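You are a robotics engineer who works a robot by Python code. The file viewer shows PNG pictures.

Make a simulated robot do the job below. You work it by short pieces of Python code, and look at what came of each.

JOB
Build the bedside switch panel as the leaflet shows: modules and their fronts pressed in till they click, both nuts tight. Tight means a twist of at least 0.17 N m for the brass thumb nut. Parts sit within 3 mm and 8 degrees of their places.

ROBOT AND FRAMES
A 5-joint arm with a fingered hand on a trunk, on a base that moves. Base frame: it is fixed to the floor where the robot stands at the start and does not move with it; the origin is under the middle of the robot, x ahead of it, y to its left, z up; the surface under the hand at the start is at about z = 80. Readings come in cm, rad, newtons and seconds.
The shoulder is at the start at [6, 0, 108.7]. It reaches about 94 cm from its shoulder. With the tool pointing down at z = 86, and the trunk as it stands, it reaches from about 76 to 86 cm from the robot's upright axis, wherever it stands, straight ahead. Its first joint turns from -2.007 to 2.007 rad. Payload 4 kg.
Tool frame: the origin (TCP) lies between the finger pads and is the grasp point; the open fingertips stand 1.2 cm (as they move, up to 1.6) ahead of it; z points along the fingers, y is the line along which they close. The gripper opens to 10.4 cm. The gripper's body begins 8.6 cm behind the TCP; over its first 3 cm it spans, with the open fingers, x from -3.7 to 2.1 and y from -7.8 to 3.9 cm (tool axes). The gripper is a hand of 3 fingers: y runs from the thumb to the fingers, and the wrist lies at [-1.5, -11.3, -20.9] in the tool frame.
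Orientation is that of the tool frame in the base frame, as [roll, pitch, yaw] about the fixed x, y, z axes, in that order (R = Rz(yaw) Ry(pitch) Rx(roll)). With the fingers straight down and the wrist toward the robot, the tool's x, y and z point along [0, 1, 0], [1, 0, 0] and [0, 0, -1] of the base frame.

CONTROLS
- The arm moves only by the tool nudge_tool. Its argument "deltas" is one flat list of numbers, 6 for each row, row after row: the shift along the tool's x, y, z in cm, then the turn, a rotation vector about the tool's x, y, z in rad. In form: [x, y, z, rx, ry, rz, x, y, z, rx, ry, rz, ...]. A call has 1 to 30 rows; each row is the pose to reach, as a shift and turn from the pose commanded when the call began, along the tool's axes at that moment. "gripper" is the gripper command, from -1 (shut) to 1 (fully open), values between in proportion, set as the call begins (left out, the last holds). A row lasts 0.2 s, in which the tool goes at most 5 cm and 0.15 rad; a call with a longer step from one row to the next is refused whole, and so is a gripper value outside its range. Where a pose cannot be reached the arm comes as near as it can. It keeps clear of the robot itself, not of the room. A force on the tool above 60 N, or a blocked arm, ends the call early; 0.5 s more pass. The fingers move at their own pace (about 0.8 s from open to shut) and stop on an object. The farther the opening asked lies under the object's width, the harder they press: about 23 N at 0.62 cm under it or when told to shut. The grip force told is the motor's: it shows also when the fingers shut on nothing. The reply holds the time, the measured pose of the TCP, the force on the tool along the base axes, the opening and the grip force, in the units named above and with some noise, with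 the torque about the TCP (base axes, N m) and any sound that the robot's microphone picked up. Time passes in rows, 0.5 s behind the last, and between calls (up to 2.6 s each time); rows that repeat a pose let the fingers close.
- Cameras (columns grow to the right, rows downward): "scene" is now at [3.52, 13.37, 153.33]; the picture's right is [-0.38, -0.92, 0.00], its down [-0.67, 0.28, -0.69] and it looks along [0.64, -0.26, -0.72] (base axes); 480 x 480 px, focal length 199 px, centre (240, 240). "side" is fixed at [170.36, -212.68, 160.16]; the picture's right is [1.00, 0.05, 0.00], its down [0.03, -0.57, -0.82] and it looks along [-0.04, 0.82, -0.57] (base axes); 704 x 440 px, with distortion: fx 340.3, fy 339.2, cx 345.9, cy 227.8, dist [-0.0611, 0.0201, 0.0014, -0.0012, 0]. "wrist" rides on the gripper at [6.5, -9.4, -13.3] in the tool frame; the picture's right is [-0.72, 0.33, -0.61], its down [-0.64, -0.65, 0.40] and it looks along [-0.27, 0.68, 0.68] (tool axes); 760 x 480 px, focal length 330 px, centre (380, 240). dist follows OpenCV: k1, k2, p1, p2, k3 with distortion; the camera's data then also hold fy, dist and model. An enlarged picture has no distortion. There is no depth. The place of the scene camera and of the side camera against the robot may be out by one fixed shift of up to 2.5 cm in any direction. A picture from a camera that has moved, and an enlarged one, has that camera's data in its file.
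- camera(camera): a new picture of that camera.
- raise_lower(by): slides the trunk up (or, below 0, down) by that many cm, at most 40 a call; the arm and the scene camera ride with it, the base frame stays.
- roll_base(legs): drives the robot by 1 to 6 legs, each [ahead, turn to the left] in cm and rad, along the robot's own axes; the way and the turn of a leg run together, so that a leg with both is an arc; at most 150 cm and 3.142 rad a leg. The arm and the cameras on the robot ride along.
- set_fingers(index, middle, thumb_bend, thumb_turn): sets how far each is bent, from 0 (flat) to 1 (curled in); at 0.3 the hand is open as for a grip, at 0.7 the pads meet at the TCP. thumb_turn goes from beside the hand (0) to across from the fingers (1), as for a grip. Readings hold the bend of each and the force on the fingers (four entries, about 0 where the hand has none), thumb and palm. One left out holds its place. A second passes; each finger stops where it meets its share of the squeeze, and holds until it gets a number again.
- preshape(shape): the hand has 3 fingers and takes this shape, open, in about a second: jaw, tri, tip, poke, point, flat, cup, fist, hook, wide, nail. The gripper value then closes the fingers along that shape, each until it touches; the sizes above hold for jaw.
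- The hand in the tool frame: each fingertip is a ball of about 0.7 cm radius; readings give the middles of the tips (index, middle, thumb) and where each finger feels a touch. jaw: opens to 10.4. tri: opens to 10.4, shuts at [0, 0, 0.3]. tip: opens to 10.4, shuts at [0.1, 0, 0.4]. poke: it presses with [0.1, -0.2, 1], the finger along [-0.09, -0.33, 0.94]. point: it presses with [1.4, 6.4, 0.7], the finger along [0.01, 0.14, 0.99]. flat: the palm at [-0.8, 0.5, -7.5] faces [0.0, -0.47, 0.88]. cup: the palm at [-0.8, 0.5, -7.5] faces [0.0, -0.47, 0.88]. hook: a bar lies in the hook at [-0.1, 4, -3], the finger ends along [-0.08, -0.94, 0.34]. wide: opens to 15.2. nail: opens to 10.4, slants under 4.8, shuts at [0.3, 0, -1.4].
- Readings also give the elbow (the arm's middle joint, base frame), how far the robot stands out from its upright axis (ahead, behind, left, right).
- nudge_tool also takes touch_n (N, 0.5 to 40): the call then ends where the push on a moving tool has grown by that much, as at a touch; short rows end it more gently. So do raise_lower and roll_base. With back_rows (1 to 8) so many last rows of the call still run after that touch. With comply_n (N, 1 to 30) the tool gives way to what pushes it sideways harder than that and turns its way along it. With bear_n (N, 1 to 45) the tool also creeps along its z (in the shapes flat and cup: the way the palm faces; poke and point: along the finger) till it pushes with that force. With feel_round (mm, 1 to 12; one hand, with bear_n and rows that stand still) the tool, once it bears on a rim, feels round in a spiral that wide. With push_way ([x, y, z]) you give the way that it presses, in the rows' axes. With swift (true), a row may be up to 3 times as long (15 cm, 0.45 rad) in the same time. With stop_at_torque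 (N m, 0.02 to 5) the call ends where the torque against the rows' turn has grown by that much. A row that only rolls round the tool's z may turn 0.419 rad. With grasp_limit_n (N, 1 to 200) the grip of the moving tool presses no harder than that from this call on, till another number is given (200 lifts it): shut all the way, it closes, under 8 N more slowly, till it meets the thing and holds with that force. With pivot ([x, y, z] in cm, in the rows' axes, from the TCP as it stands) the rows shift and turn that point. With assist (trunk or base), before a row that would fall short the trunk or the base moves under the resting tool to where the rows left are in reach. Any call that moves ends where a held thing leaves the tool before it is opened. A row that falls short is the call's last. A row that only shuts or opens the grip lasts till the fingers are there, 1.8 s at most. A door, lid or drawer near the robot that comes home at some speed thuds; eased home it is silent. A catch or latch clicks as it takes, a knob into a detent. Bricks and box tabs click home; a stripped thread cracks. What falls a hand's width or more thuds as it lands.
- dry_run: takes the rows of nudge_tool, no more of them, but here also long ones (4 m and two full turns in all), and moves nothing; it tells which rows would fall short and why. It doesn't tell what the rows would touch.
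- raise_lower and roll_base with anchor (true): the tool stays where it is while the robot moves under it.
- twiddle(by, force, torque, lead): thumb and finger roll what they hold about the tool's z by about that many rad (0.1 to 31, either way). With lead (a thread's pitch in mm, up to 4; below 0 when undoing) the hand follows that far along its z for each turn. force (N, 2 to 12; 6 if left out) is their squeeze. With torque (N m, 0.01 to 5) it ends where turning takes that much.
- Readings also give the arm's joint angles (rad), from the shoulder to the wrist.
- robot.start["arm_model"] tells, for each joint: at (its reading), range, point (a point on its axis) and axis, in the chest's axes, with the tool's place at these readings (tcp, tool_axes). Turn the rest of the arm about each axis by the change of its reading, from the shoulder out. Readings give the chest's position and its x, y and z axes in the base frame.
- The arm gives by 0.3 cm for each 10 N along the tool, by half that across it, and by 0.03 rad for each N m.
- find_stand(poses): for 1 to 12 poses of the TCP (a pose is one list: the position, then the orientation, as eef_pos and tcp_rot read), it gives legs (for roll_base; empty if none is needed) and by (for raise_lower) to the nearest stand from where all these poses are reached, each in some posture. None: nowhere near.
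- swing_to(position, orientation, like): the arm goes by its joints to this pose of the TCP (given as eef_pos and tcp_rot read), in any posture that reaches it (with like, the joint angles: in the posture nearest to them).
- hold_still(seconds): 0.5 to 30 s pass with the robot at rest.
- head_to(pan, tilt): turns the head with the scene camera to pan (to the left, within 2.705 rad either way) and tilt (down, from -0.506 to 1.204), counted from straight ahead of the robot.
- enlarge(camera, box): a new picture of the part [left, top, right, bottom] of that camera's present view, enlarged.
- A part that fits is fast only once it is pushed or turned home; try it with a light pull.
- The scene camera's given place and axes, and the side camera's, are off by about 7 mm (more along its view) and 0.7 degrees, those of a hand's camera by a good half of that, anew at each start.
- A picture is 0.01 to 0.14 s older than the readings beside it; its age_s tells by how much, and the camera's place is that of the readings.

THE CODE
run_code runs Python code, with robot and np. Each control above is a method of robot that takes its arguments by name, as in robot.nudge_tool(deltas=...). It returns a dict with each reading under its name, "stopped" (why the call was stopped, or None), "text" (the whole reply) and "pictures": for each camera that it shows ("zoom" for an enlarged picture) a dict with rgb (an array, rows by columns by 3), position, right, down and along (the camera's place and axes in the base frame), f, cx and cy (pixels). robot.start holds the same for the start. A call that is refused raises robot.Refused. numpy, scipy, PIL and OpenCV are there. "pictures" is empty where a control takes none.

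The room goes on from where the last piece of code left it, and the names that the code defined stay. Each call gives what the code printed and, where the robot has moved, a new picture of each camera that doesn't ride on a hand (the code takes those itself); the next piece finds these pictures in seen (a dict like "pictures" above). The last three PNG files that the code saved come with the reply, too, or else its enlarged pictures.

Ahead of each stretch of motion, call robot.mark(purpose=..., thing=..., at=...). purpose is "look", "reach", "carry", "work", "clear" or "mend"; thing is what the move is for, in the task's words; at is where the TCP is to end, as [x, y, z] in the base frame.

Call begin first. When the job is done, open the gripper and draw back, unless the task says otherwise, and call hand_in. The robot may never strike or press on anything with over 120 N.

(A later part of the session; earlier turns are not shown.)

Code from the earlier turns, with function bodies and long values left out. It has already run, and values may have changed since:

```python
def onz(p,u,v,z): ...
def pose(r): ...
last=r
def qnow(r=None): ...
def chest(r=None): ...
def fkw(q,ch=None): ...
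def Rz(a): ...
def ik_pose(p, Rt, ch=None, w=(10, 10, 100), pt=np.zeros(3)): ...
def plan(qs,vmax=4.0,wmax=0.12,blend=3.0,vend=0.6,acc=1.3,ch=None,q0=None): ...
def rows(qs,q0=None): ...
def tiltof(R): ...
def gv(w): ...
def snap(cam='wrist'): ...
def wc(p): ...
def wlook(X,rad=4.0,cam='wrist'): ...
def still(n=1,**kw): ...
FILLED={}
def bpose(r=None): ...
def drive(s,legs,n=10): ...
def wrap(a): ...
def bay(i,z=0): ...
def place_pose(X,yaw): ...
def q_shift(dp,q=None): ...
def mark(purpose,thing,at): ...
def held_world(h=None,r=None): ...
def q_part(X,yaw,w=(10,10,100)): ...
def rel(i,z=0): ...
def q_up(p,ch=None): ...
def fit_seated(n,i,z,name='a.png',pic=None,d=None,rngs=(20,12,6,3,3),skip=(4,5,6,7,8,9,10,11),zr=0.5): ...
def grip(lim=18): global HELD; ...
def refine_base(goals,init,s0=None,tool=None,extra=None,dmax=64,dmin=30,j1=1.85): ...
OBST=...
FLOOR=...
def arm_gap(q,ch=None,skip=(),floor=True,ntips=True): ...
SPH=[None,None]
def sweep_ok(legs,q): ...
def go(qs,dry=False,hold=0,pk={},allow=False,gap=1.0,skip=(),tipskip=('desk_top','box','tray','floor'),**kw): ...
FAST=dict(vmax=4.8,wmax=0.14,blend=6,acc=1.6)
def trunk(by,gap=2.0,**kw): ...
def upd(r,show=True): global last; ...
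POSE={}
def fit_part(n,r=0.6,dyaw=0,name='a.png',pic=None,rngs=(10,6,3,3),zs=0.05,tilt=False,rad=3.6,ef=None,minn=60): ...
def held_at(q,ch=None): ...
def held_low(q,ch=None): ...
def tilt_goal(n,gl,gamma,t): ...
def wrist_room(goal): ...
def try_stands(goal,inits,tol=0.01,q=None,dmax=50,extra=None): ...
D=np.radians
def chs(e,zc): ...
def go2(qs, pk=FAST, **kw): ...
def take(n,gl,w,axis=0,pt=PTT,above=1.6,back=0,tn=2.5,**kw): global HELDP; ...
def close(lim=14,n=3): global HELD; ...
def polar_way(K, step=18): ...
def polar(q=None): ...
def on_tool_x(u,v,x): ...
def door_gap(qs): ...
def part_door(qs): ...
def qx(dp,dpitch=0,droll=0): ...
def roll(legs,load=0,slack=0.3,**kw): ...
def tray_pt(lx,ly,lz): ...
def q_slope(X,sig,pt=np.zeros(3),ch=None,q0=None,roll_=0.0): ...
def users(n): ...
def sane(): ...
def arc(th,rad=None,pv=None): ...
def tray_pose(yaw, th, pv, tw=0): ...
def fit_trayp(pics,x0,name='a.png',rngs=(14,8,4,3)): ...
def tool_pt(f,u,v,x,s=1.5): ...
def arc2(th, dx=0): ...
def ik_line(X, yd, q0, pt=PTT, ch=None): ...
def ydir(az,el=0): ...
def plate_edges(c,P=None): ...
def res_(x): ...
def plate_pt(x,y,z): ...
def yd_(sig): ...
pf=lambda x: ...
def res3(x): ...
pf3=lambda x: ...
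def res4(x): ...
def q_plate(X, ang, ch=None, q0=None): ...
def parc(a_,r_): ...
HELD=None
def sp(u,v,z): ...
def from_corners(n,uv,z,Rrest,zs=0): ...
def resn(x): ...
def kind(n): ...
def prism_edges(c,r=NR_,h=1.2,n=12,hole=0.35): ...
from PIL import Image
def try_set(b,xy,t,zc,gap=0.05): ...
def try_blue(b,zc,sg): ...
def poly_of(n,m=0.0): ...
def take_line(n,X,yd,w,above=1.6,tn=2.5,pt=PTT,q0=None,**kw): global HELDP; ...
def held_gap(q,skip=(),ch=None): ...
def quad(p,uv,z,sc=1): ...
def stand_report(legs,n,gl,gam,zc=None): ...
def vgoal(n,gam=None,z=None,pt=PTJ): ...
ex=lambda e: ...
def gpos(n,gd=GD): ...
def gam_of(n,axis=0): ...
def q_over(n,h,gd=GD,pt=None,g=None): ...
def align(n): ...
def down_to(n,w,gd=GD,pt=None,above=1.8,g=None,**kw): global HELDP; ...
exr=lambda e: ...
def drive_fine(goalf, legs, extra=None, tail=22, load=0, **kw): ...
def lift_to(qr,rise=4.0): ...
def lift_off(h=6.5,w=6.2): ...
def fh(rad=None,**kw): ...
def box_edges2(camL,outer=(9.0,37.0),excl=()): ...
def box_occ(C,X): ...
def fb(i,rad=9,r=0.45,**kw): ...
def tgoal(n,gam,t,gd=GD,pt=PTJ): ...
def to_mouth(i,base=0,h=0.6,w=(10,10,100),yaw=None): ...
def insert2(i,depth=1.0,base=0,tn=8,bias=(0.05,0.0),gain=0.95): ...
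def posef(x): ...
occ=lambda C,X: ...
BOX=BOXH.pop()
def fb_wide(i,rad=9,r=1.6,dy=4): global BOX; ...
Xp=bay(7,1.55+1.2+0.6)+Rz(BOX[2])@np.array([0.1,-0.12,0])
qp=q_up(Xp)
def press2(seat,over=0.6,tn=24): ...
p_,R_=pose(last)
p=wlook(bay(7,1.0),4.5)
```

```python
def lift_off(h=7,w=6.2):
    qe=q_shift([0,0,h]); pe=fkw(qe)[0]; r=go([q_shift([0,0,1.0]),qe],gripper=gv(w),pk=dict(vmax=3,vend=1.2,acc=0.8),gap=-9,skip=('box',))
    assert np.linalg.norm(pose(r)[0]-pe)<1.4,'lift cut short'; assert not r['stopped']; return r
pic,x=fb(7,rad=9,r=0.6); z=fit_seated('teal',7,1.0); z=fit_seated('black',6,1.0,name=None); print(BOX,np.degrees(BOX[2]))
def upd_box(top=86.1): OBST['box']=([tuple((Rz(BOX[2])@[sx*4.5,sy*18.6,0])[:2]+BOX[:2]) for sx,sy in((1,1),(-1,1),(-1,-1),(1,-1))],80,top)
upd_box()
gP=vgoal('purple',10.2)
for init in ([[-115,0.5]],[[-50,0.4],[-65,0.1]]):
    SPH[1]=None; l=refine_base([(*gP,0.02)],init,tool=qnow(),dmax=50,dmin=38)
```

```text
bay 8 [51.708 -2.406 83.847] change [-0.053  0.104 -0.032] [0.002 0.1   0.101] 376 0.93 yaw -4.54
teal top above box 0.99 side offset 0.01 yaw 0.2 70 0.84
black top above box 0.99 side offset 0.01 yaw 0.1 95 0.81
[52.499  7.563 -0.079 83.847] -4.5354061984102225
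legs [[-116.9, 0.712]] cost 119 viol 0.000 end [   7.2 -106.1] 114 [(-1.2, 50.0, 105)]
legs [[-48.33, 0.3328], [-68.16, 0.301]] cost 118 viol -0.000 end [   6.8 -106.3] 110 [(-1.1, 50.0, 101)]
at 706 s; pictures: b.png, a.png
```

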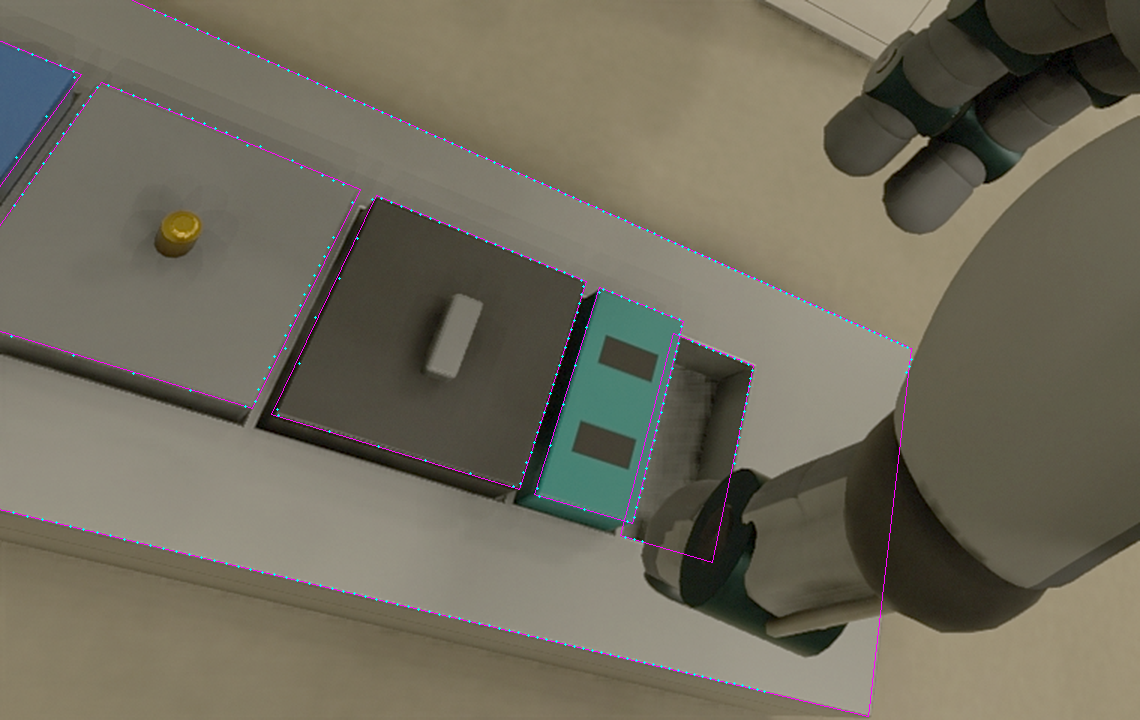

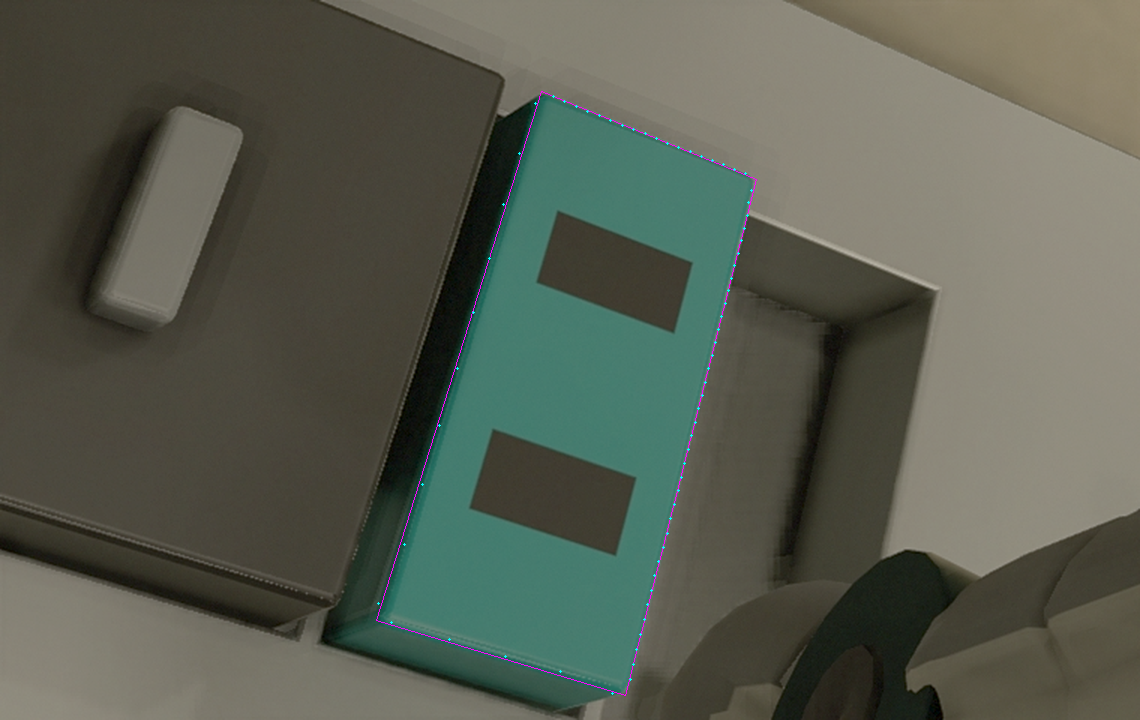

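```python
mark('reach','purple module',gpos('purple'))
legs=[[-48.33,0.3328],[-68.16,0.301]]
r=roll(legs)
r=trunk(-40)
qh=q_over('purple',5.5); print(qh.round(2),tiltof(fkw(qh)[1]),arm_gap(qh))
r=go([qh],pk=dict(FAST,vend=0.8),gripper=gv(6.2))
p=fit_part('purple',r=0.8,dyaw=4)
Image.fromarray(snap()['rgb']).save('b.png')
```

```text
t712 p[54.92, -84.89, 92.3] F[-0.2, -1.1, 0.1] w6.35 g0
base [   6.67 -106.85] 109.3 planned [   6.77 -106.32] 109.7 read [6.62, -107.03, 1.908]
t717 p[54.98, -84.67, 52.45] F[0.2, -0.3, -0.5] w6.35 g0
[ 1.74  1.67  1.09 -0.26 -0.01] -0.5070516337192569 (4.4, 'purple', 'index')
t720 p[64.94, -89.59, 8.11] F[-0.2, -0.1, -0.1] w6.37 g0
purple centre [ 64.913 -90.545   1.323] moved [-0.098 -1.014 -0.002] turn [-10.3] x axis az -0.0 180 0.96
at 721 s; pictures: scene, side, a.png, b.png
```

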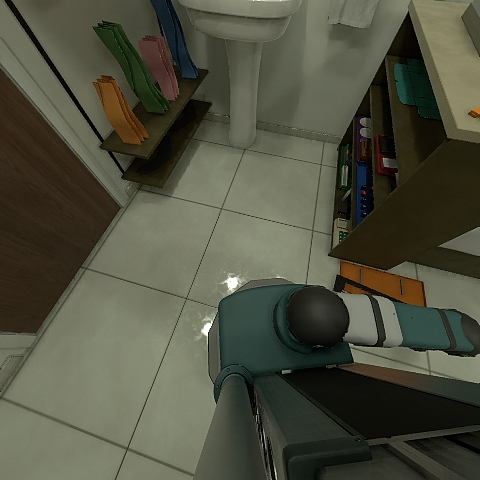

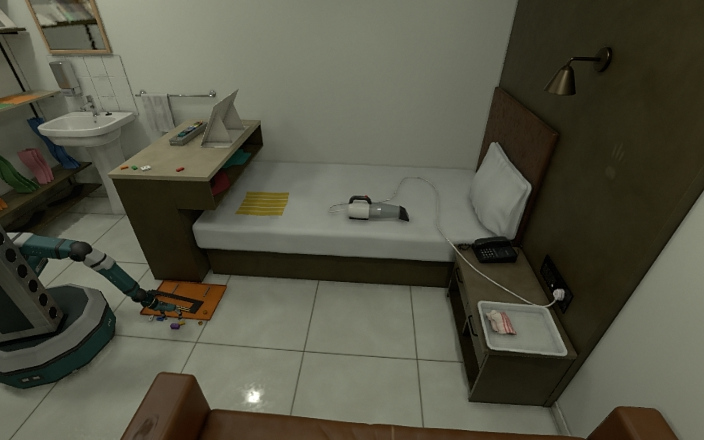

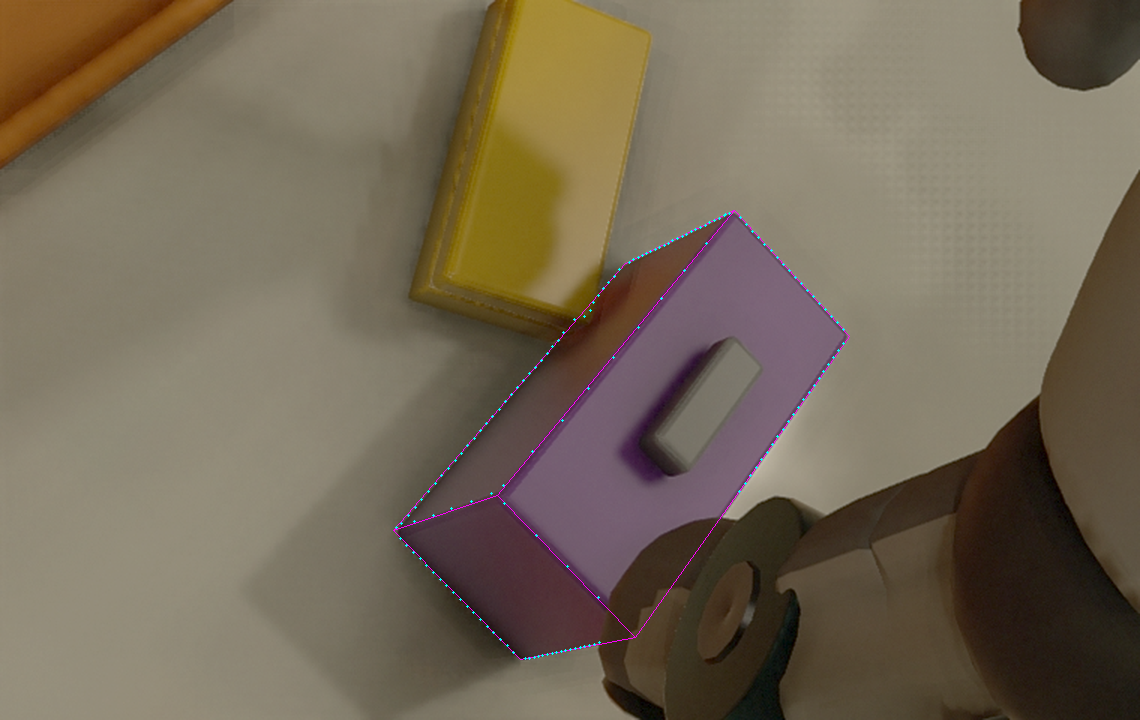

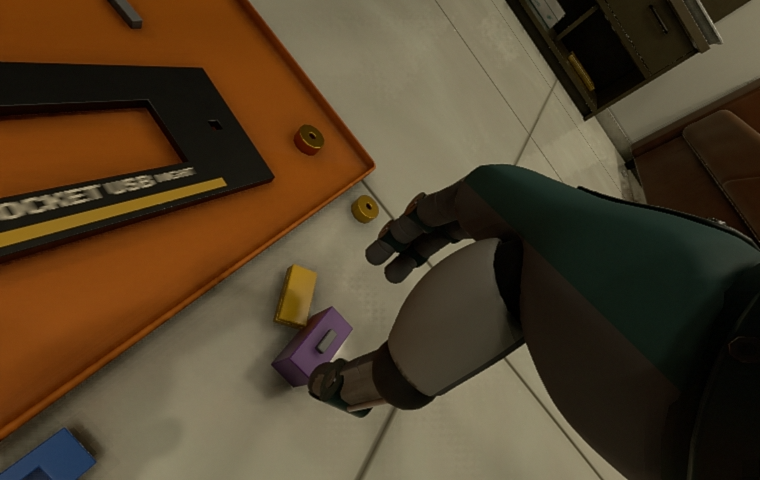

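```python
try: fit_part('yellowF',r=1.2,dyaw=12,name='b.png',minn=30)
except AssertionError as ex_: print(ex_)
pn=wlook(np.array([78.3,-83,0.6]),7); Image.fromarray(pn['rgb']).resize((1140,720)).save('c.png')
align('purple'); r=down_to('purple',6.0,gd=0.5,gap=0.5)
r=grip(16); print(r['fingertips']); POSE.pop('purple'); FLOOR.pop('purple')
FLOOR['yellowF']=(67.3,-87.3)
g=place_pose(bay(8),BOX[2])
ZC=107.6; SPH[1]=None; legs=refine_base([(*g,0)],[[92,-0.45]],extra=lambda e:5*abs(wrap(e[2]-D(80)))); ZC=None
def q_ride2(legs,p,R,up,zc=107.6):
    e=drive(bpose(),legs)[-1]; ch=(np.r_[e[:2],zc],Rz(e[2])); return ik_pose(p+[0,0,up],R,ch=ch)[0]
qr=q_ride2(legs,*g,5.5); print(qr.round(2),fkw(qr)[0],arm_gap(qr))
```

```text
yellowF centre [ 66.885 -87.522   0.569] moved [-0.487 -0.251  0.069] turn [1.3] x axis az 29.1 157 0.9
tilt 6.2
t722 p[64.98, -90.24, 2.51] F[0.1, -0.2, 1.3] w6.03 g0
   miss [ 0.02  0.12 -0.09] [[0.59, 3.67, 0.33], [-1.15, 3.71, 0.39], [-0.02, -3.84, 0.33]]
t724 p[64.97, -90.25, 2.5] F[0.05, 0.03, -0.16] w4.07 g16 touch: [[0.59, 2.09, 0.38], [-1.06, 2.15, 0.38], [0.07, -2.34, 0.25]]
   forces [6.4, 3.7, 0.0, 0.0, 9.9, 0.0]
[[0.55, 2.59, 0.4], [-1.1, 2.6, 0.41], [0.05, -2.85, 0.27]]
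legs [[91.76, -0.4193]] cost 93 viol -0.000 end [ -5.  -16.4] 85 [(0.0, 44.6, 82)]
[1.42 0.45 1.96 0.08 0.18] [ 53.488 -73.06   52.091] (16.4, 'desk_body', 'cam')
at 724 s; pictures: scene, side, b.png, c.png
```

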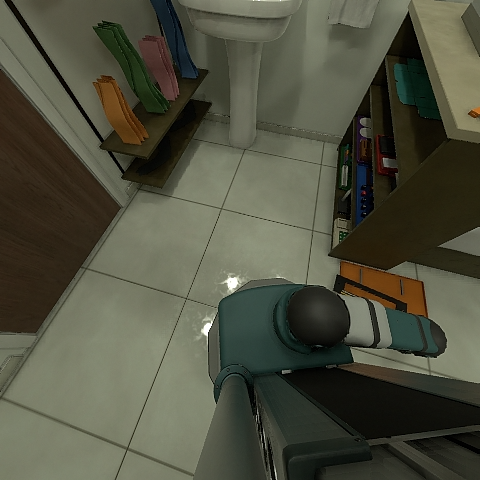

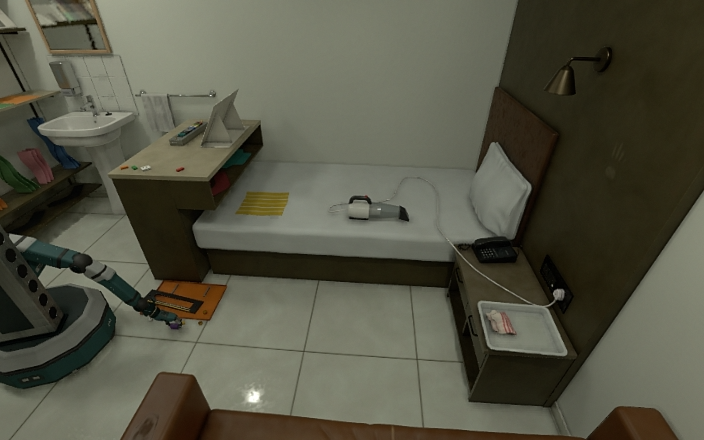

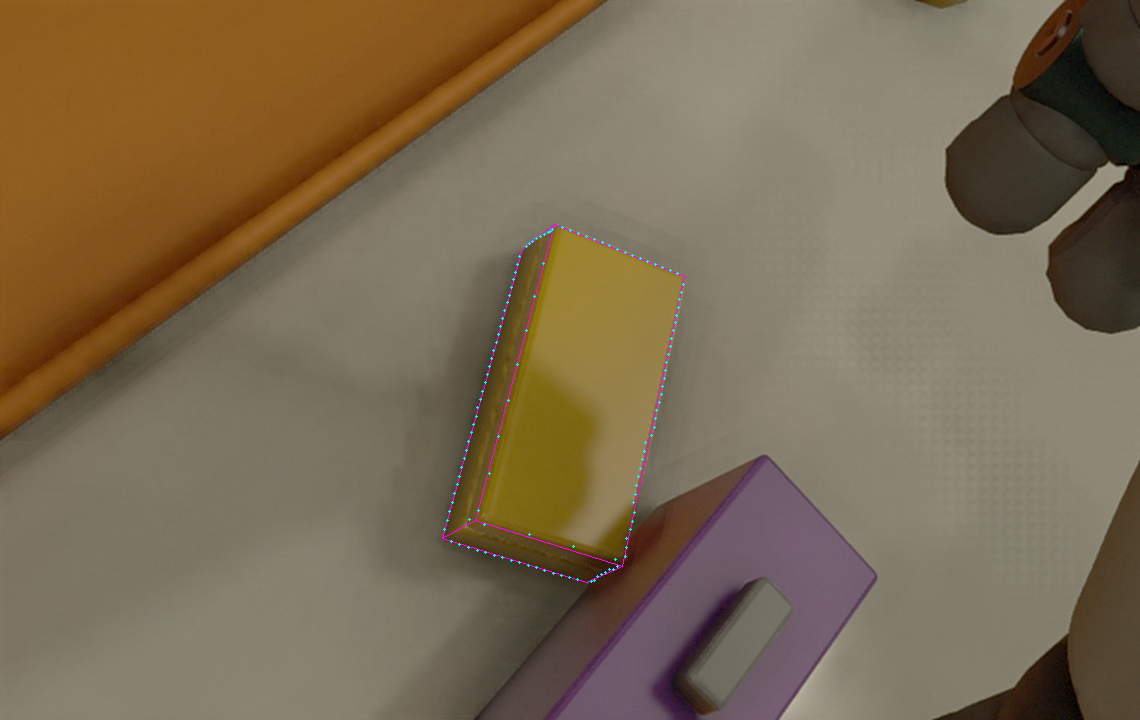

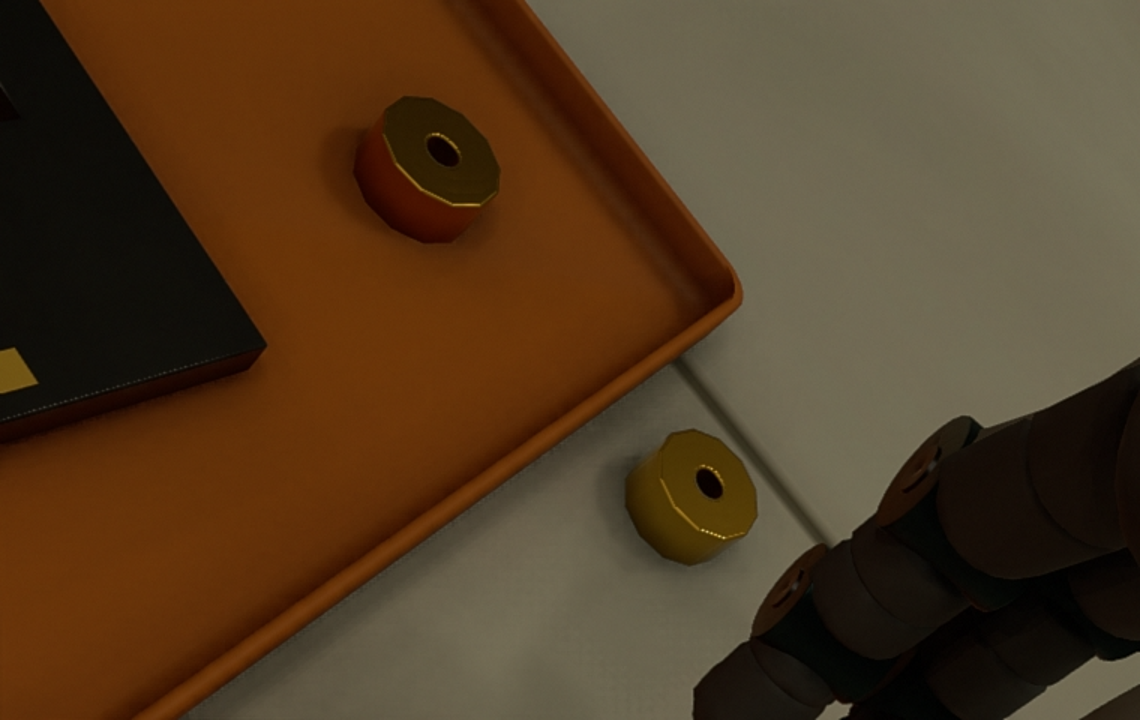

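```python
cn=wc(pn); NUTB=onz(cn,443/1.5,150/1.5,1.45); NUTA=onz(cn,708/1.5,483/1.5,1.2); print(NUTA,NUTB,'tray SE corner',onz(cn,742/1.5,292/1.5,1.2),onz(cn,180/1.5,715/1.5,1.2),'plate SE',onz(cn,266/1.5,345/1.5,0.9))
mark('carry','purple module',bay(8,2.5))
r=go([q_shift([0,-0.3,4]),qr],pk=dict(FAST,vend=1.5,blend=3)); assert r['width']>3 and np.linalg.norm(pose(r)[0]-fkw(qr)[0])<1.5
r=trunk(107.6-chest()[0][2] if 107.6-chest()[0][2]<40 else 40)
assert sweep_ok(legs,qnow()) and chest()[0][2]>106
pic,Rh,th=fh(); print(Rh)
drive_fine(lambda:place_pose(bay(8),BOX[2]),legs)
pic,Rh,th=fh(); pic,x=fb(8,rad=10,r=0.8); print(q_part(bay(8,1.1),BOX[2])[1])
```

```text
[ 78.305 -86.378   1.2  ] [ 78.329 -78.339   1.45 ] tray SE corner [ 83.232 -83.868   1.2  ] [ 66.46  -83.626   1.2  ] plate SE [ 72.361 -79.709   0.9  ]
t727 p[53.31, -73.22, 52.16] F[-0.2, 0.3, -0.4] w3.80 g15 touch: [[0.47, 2.08, 0.41], [-1.17, 2.13, 0.36], [-0.06, -2.41, 0.29]]
t732 p[53.52, -73.14, 92.07] F[-0.2, -0.3, -0.1] w3.80 g16 touch: [[0.49, 2.05, 0.43], [-1.08, 2.05, 0.41], [-0.03, -2.41, 0.29]]
held: grip pt [-0.288 -0.101  0.262] change [-0.068 -0.051 -0.098] [-0.276  0.023  0.35 ] 145 0.94
[[-0.006  0.994  0.108]
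 [ 1.     0.007 -0.004]
 [-0.005  0.108 -0.994]]
t736 p[49.13, -20.44, 92.11] F[-0.7, -0.3, 0.4] w3.80 g16 touch: [[0.58, 2.1, 0.44], [-1.12, 1.95, 0.3], [0.0, -2.31, 0.29]]
base [ -5.87 -37.75] 91.1 planned [ -5.59 -38.35] 91.0 read [-5.6, -37.93, 1.59]
legs [[21.05, -0.1005]] cost 21 viol 0.000 end [ -5.2 -16.7] 85 [(0.0, 45.0, 81)]
t738 p[51.21, -4.65, 92.11] F[0.2, -0.6, -0.4] w3.80 g16 touch: [[0.65, 2.08, 0.39], [-1.07, 1.99, 0.27], [-0.02, -2.45, 0.27]]
base [ -5.21 -16.56] 85.6 planned [ -5.23 -16.72] 85.4 read [-5.24, -16.73, 1.499]
line error -0.20 deg
held: grip pt [-0.201 -0.151  0.183] change [ 0.086 -0.05  -0.079] [ 0.643 -1.474  0.814] 149 0.91
bay 9 [51.537 -4.876 83.943] change [0.027 0.022 0.095] [0.441 0.043 0.086] 388 0.99 yaw -4.45
[-2.061 -0.117 -0.015]
at 738 s; pictures: scene, side, a.png, b.png
```

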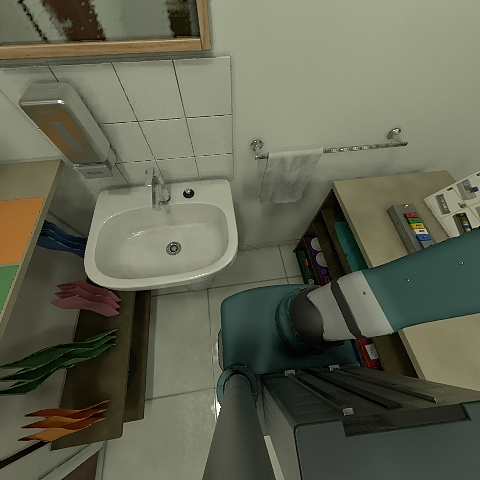

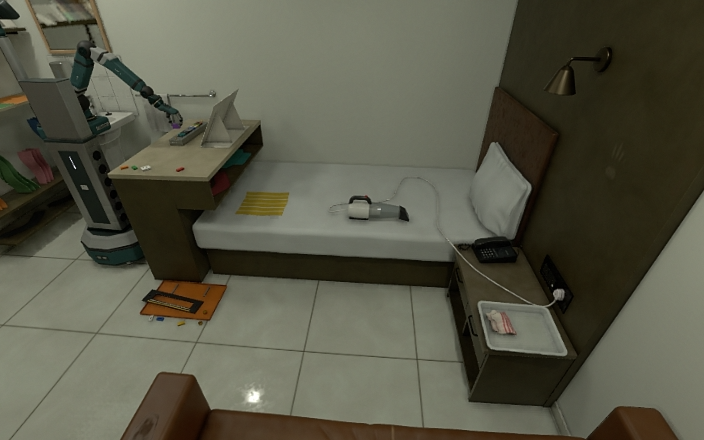

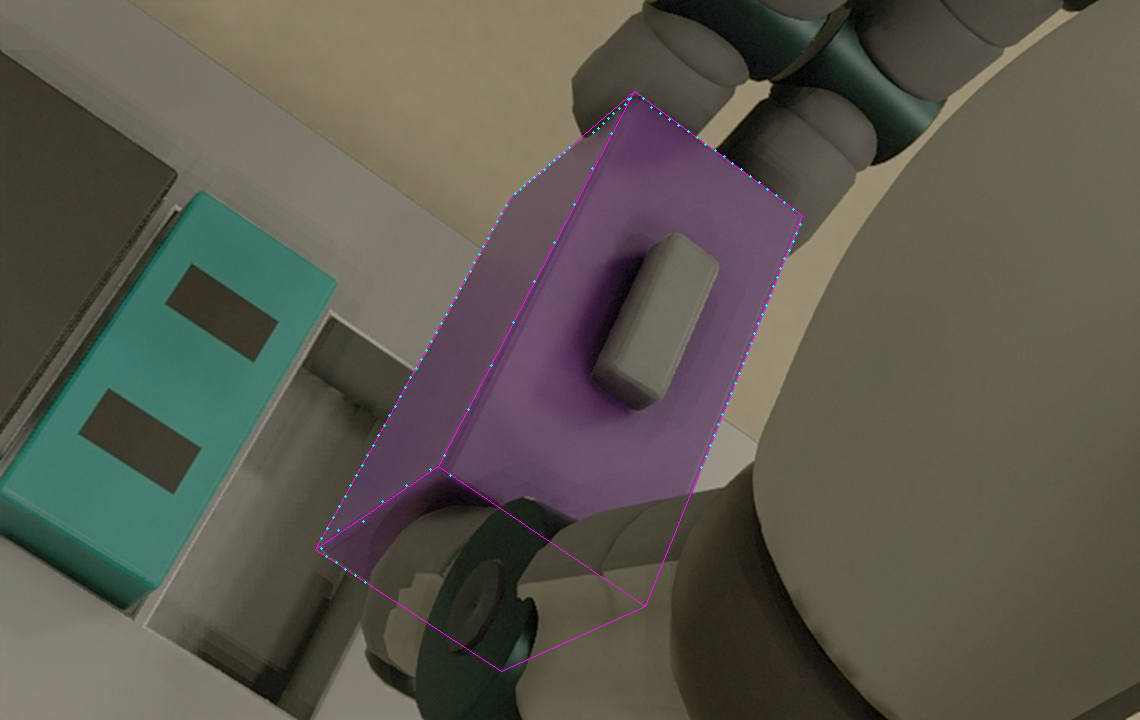

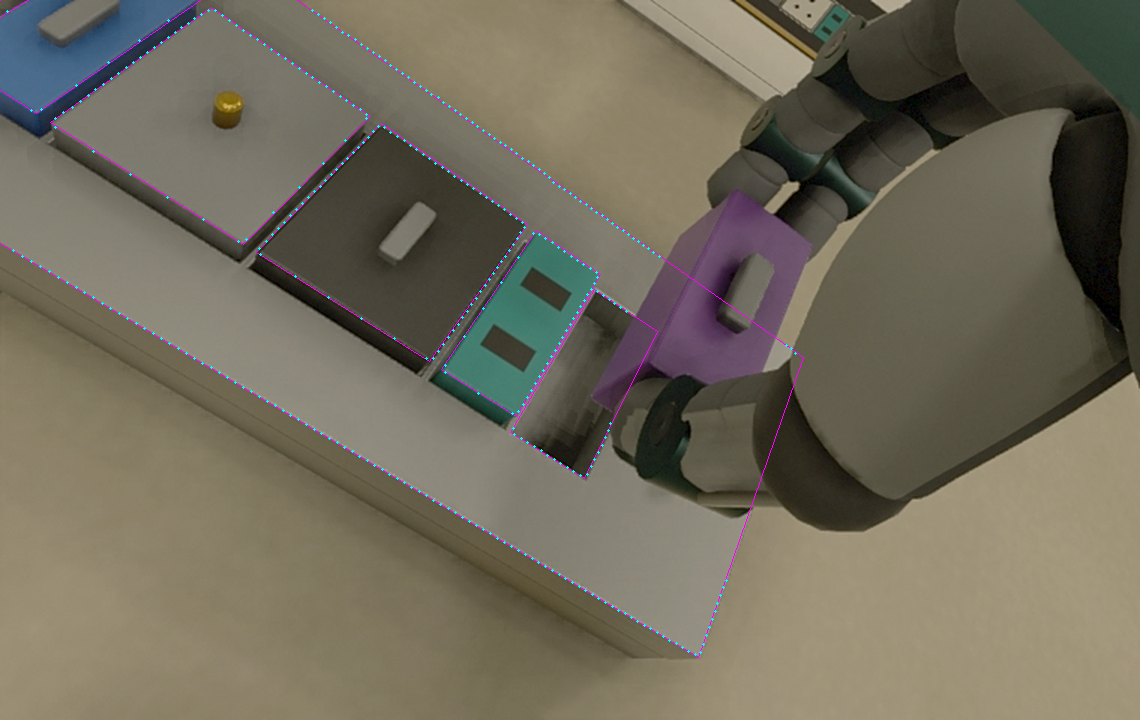

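```python
r=to_mouth(8,w=(10,10,40))
pic,Rh,th=fh(); pic,x=fb(8,rad=8); print(rel(8))
```

```text
orientation error [-2.009 -0.116 -0.089]
t740 p[51.68, -4.72, 87.06] F[-0.5, 0.2, -0.5] w3.80 g16 touch: [[0.61, 2.17, 0.43], [-1.07, 2.14, 0.36], [-0.06, -2.38, 0.24]]
held: grip pt [-0.288 -0.122  0.237] change [-0.086  0.029  0.054] [-0.554  0.187 -1.357] 147 0.9
bay 9 [51.546 -4.968 84.027] change [ 0.008 -0.092  0.084] [ 0.037 -0.033 -0.043] 286 0.98 yaw -4.49
(array([ 0.037, -0.078,  0.468]), array([-1.794, -0.902,  1.157]))
at 740 s; pictures: scene, side, a.png, b.png
```

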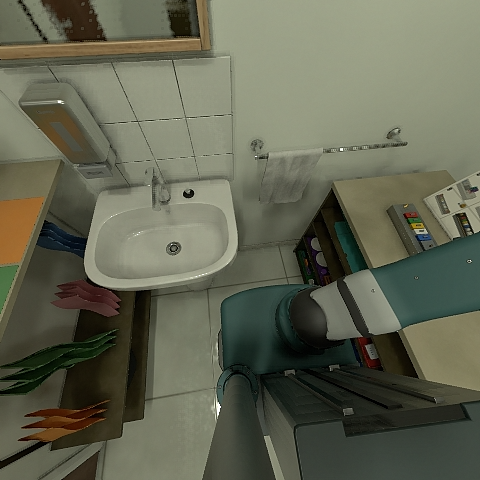

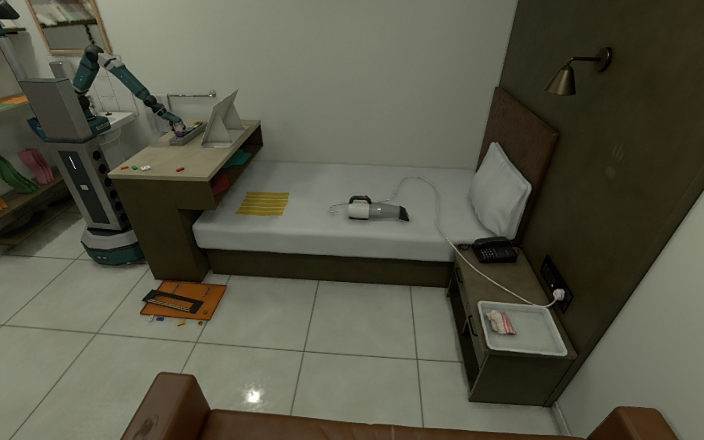

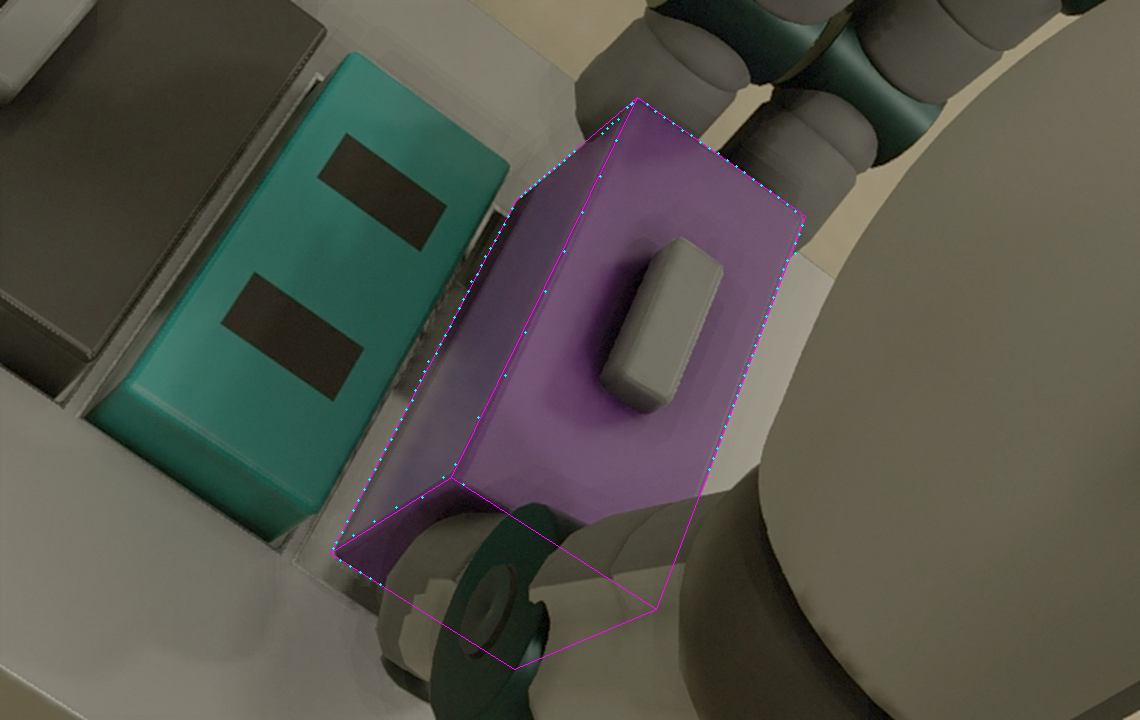

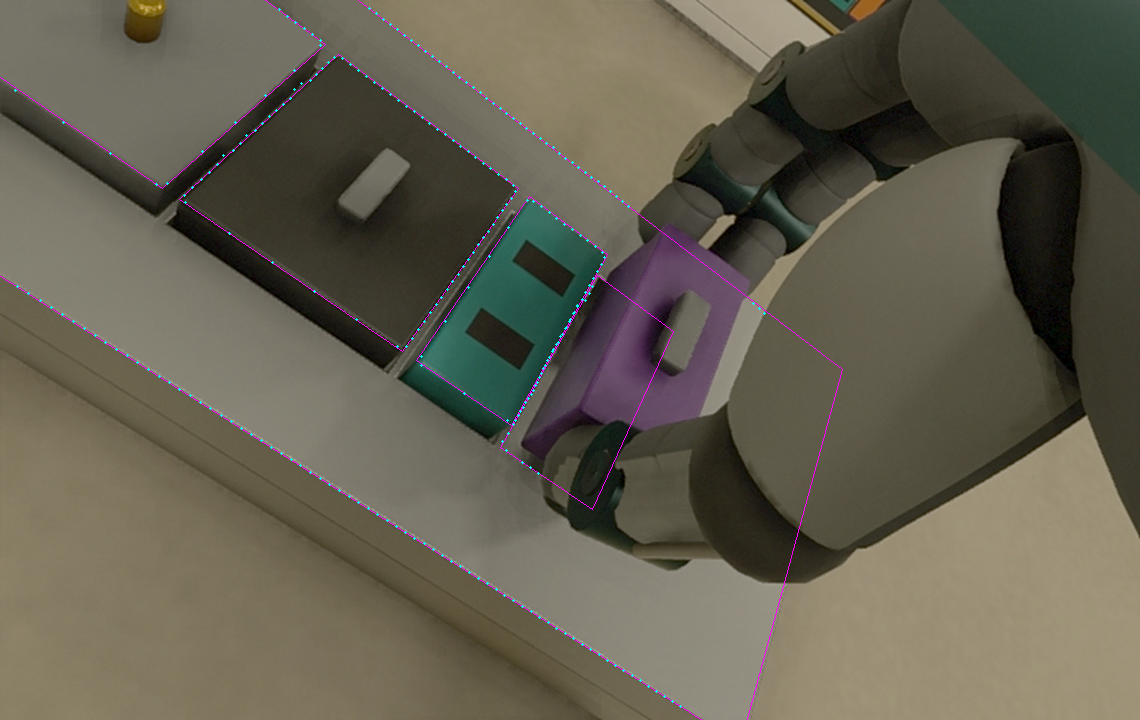

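```python
def insert3(i,depth=1.0,base=0,tn=8,bias=(0.03,0.0),gain=0.95,w=(10,10,30),yaw=None,again=True):
    d,er=rel(i,base); corr=Rz(BOX[2])@np.array([bias[0]-d[0]*gain,bias[1]-d[1]*gain,0]); dz=d[2]+depth; z0=pose(last)[0][2]; pk=dict(vmax=0.35,vend=0.2,acc=0.3,blend=0.1)
    q=qnow(); Rf,tf=held_at(q); Rm,tm=held_world(); Rt=(Rf@Rm.T)@Rz(BOX[2] if yaw is None else yaw)@HELD['R'].T
    q1,e1,_=ik_pose(tf+corr+[0,0,-min(0.3,d[2]*0.5)],Rt,pt=HELD['t'],w=w); q2,_,_=ik_pose(tf+corr+[0,0,-dz],Rt,pt=HELD['t'],w=w); print('   left',np.degrees(e1).round(1))
    r=go([q1,q2],touch_n=tn,pk=pk,skip=('box',)); got=-rel(i,base)[0][2]; print('   in by %.2f'%got)
    if again and r['stopped'] and 0.3<got<depth-0.25 and np.linalg.norm(r['contact_force'])<3:
        r=go([q_shift([0,0,got-depth])],touch_n=tn,pk=pk,skip=('box',)); got=-rel(i,base)[0][2]; print('   in by %.2f'%got)
    return got
def tips_in(i):
    p_,R_=pose(last); return np.array([Rz(BOX[2]).T@(p_+R_@t_-bay(i)) for t_ in last['fingertips']]).round(2)
def let_go2(i,top,w_open=5.6,w=1.6,c=(0.1,0.0),up=1.9):
    # let go, rise over the part, and only then bring the fingertips together above it
    global HELD
    HELD=None; qp=q_up(bay(i,top+up)+Rz(BOX[2])@np.array([c[0],c[1],0]))
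    go([q_shift([0,0,0.7]),qp],gripper=gv(w_open),pk=dict(vmax=1.0,vend=0.5,acc=0.3,blend=0.4),skip=('box',))
    r=still(2,gripper=gv(w)); print(tips_in(i).tolist()); return r
mark('work','purple module',bay(8,1.4))
dep=insert3(8,depth=1.0)
assert dep>0.65
r=let_go2(8,2.8-dep,c=(0.1,0.15))
```

```text
left [-1.  -0.1 -0.1]
t742 p[51.82, -4.73, 85.63] F[-0.3, -1.8, 2.9] w3.68 g16 touch: [[0.67, 2.01, 0.38], [-1.03, 2.1, 0.41], [-0.13, -2.45, 0.36]]
   in by 0.97
t743 p[51.47, -4.77, 87.72] F[-0.1, 0.4, -0.1] w5.57 g0
t744 p[51.5, -4.77, 87.71] F[-0.03, 0.04, -0.01] w1.87 g0
[[1.32, 1.06, 3.31], [1.54, -0.63, 3.31], [-1.58, -0.0, 3.3]]
at 744 s; pictures: scene, side
```

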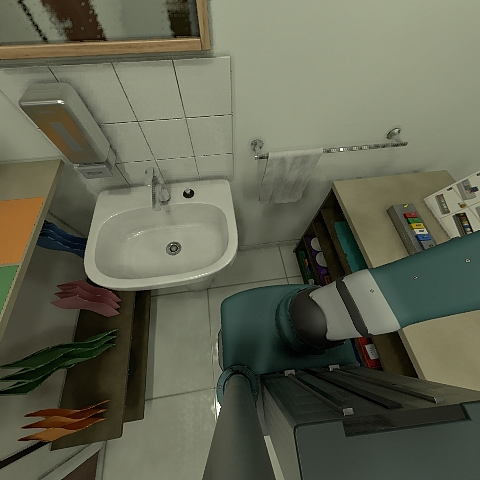

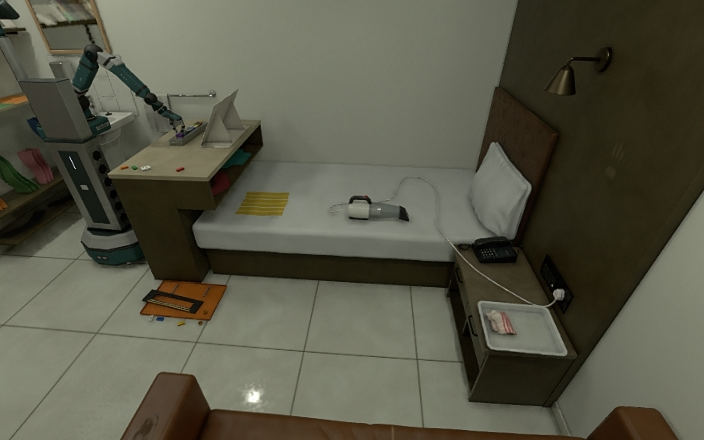

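```python
def press2(seat,over=0.6,tn=24,dxy=(0,0)):
    dz=pose(last)[0][2]-(BOX[3]+seat+1.11-over); s=Rz(BOX[2])@np.array([dxy[0],dxy[1],0])
    r=upd(robot.nudge_tool(deltas=rows(plan([q_shift(s+[0,0,-min(0.4,dz/3)]),q_shift(s+[0,0,-dz])],vmax=0.35,vend=0.2,acc=0.3,blend=0.1)),touch_n=tn)); print('   forces',r['finger forces'],'heard',r.get('heard')); return r
r=press2(0.95,dxy=(0.05,-0.15))
assert 'snap' in str(r.get('heard'))
FILLED[8]=('purple',1.0); mark('clear','purple module',pose(last)[0]+[0,0,6])
r=lift_off(7)
pic,x=fb(7,rad=9,r=0.6); z=fit_seated('purple',8,1.0); z=fit_seated('teal',7,1.0,name=None); print(BOX,np.degrees(BOX[2])); upd_box()
```

```text
t746 p[51.76, -4.83, 86.15] F[0.4, -1.3, 13.6] w1.59 g0 touch: [[0.77, 1.28, 1.08], [-0.97, 1.12, 1.02], [0.2, -1.37, 0.91]] heard: snap
   forces [4.0, 0.7, 0.1, 0.0, 10.2, 0.0] heard snap
t748 p[51.55, -4.84, 92.54] F[-0.2, 0.1, -0.3] w6.13 g0
bay 8 [51.673 -2.453 83.969] change [-0.069  0.023 -0.058] [0.239 0.078 0.03 ] 405 0.99 yaw -4.46
purple top above box 0.98 side offset 0.01 yaw -0.0 70 0.91
teal top above box 0.98 side offset 0.01 yaw 0.3 70 0.97
[52.451  7.516 -0.078 83.969] -4.462959526849051
at 748 s; pictures: scene, side, b.png, a.png
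```

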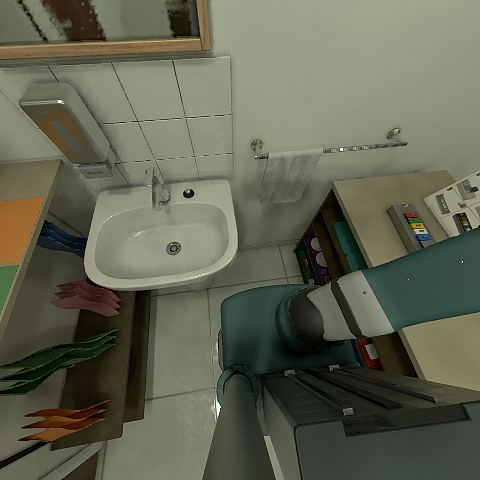

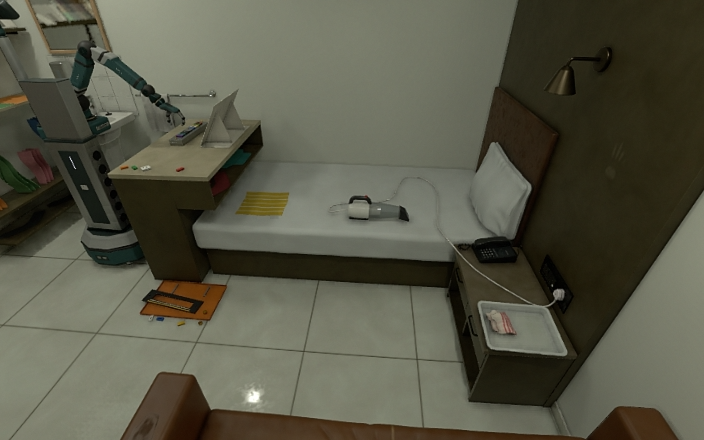

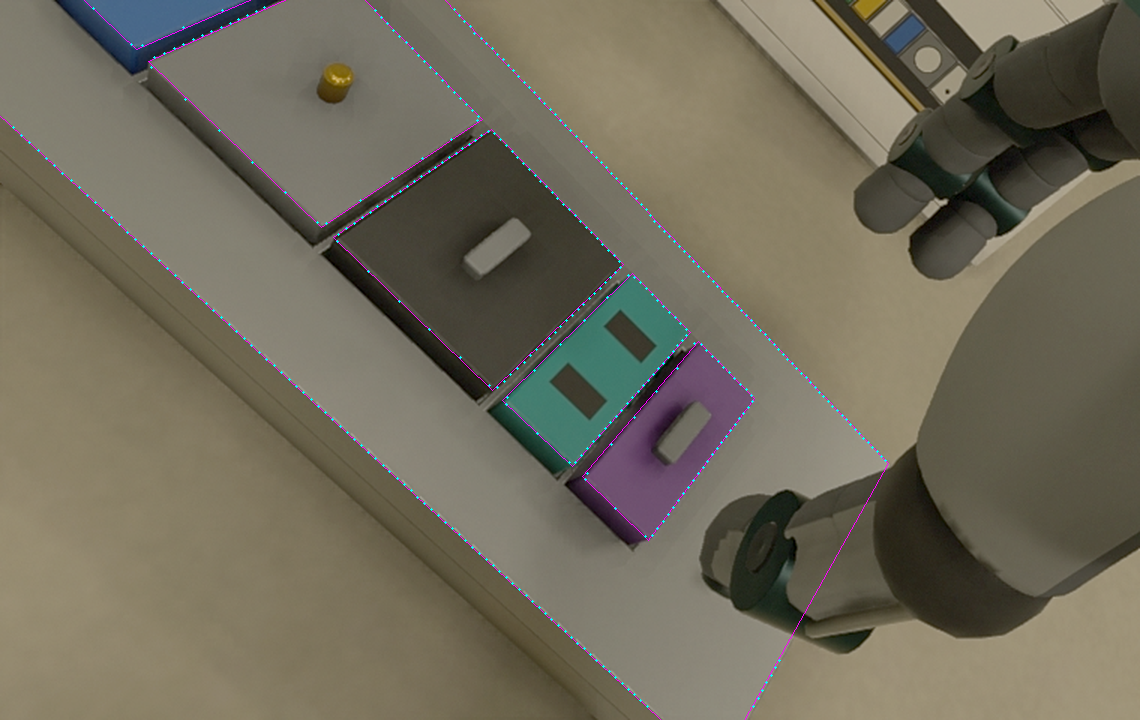

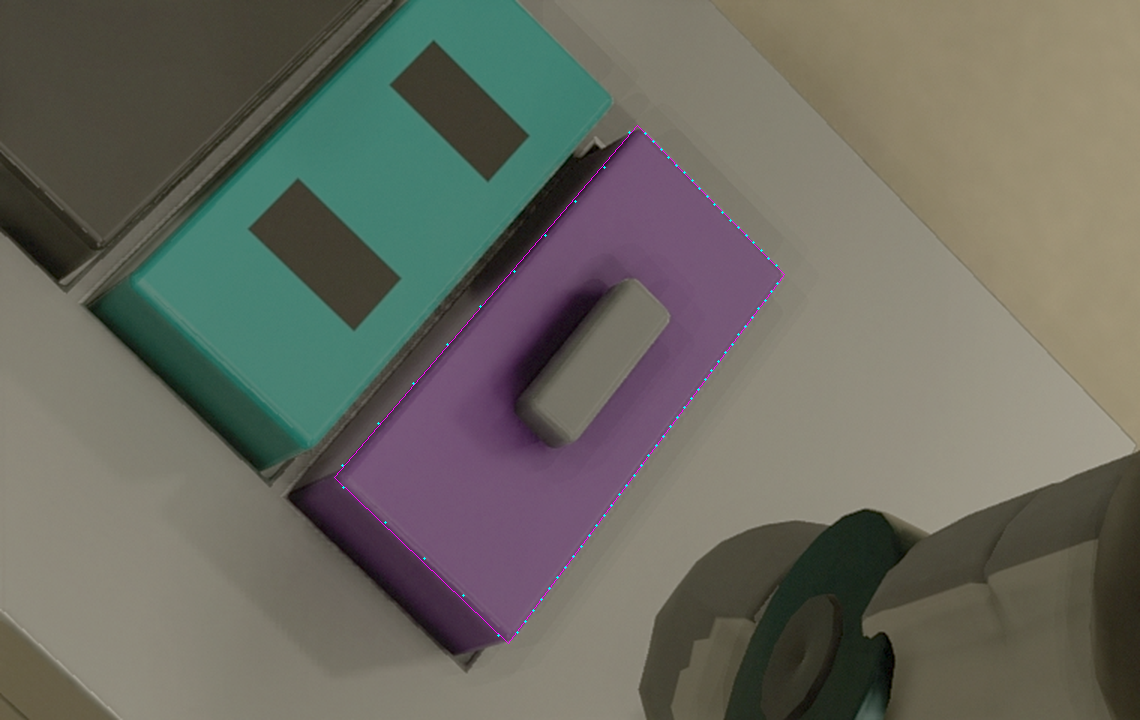

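```python
print(POSE['greenF'])
gF=tgoal('greenF',-41,3,gd=0.13)
for init in ([[2,-0.3]],[[-3,-0.3]]):
    SPH[1]=None; l=refine_base([(*gF,0.05)],init,tool=qnow(),dmax=62,dmin=35,j1=1.88)
p=wlook(np.array([46,-45.5,80.5]),10,'side'); Image.fromarray(p['rgb']).resize((1056,660)).save('b.png')
```

```text
(array([[ 0.755,  0.656,  0.   ],
       [-0.656,  0.755,  0.   ],
       [ 0.   ,  0.   ,  1.   ]]), array([ 43. , -45.6,  80. ]))
legs [[-3.55, -0.2181]] cost 7 viol 0.000 end [ -5.9 -20.1] 73 [(2.4, 45.1, 108)]
legs [[-3.55, -0.2181]] cost 7 viol 0.000 end [ -5.9 -20.1] 73 [(2.4, 45.1, 108)]
at 748 s; pictures: b.png
```

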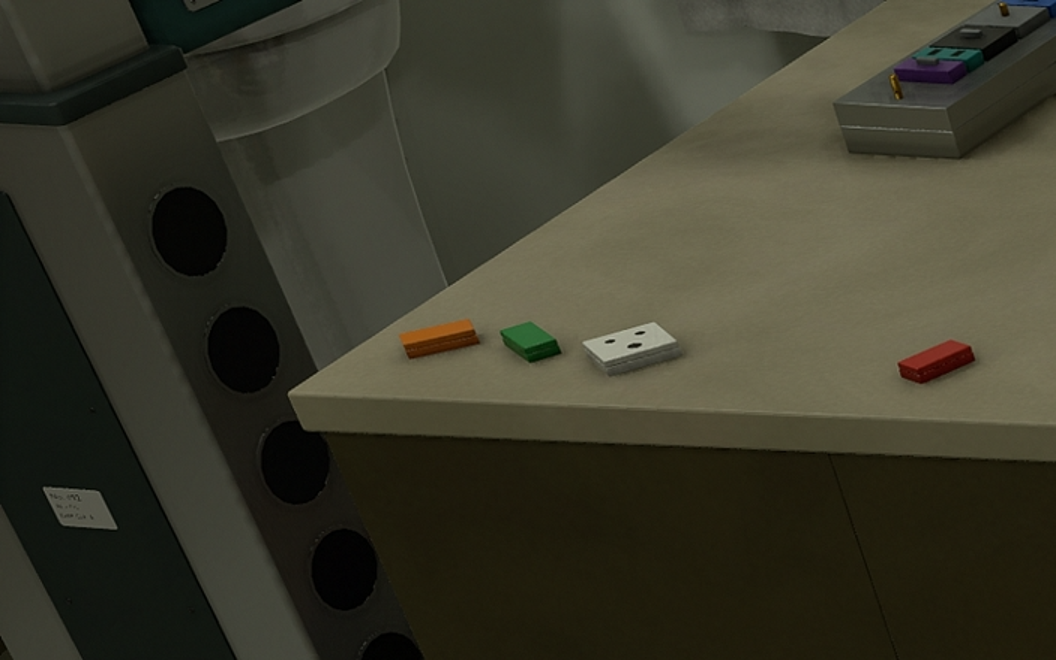

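```python
mark('reach','green rocker',gpos('greenF'))
r=roll([[-3.0,-0.26]])
qh=q_over('greenF',5.0,gd=0.13); print(qh.round(2),tiltof(fkw(qh)[1]))
r=go([qh],pk=dict(FAST,vend=0.8),gripper=gv(5.6))
p=fit_part('greenF',r=1.2,dyaw=9,rad=3.0)
try: fit_part('socketF',r=0.8,dyaw=4,name='b.png')
except AssertionError as ex_: print(ex_)
Image.fromarray(snap()['rgb']).save('c.png')
```

```text
t749 p[52.15, -22.76, 92.47] F[0.5, -0.8, 0.5] w6.13 g0
base [ -5.75 -19.66] 70.8 planned [ -5.88 -19.58] 70.7 read [-5.57, -19.64, 1.235]
[ 1.86  0.58  1.96 -0.04  0.11] 3.931478992896336
t751 p[43.28, -45.4, 86.34] F[-0.7, -0.3, 0.1] w5.46 g0
greenF centre [ 42.82  -45.225  80.549] moved [-0.18   0.375  0.049] turn [2.5] x axis az -38.5 139 0.97
socketF centre [ 49.96  -45.792  80.62 ] moved [ 0.189  0.128 -0.031] turn [-0.1] x axis az -42.1 195 0.99
at 751 s; pictures: scene, side, a.png, b.png, c.png
```

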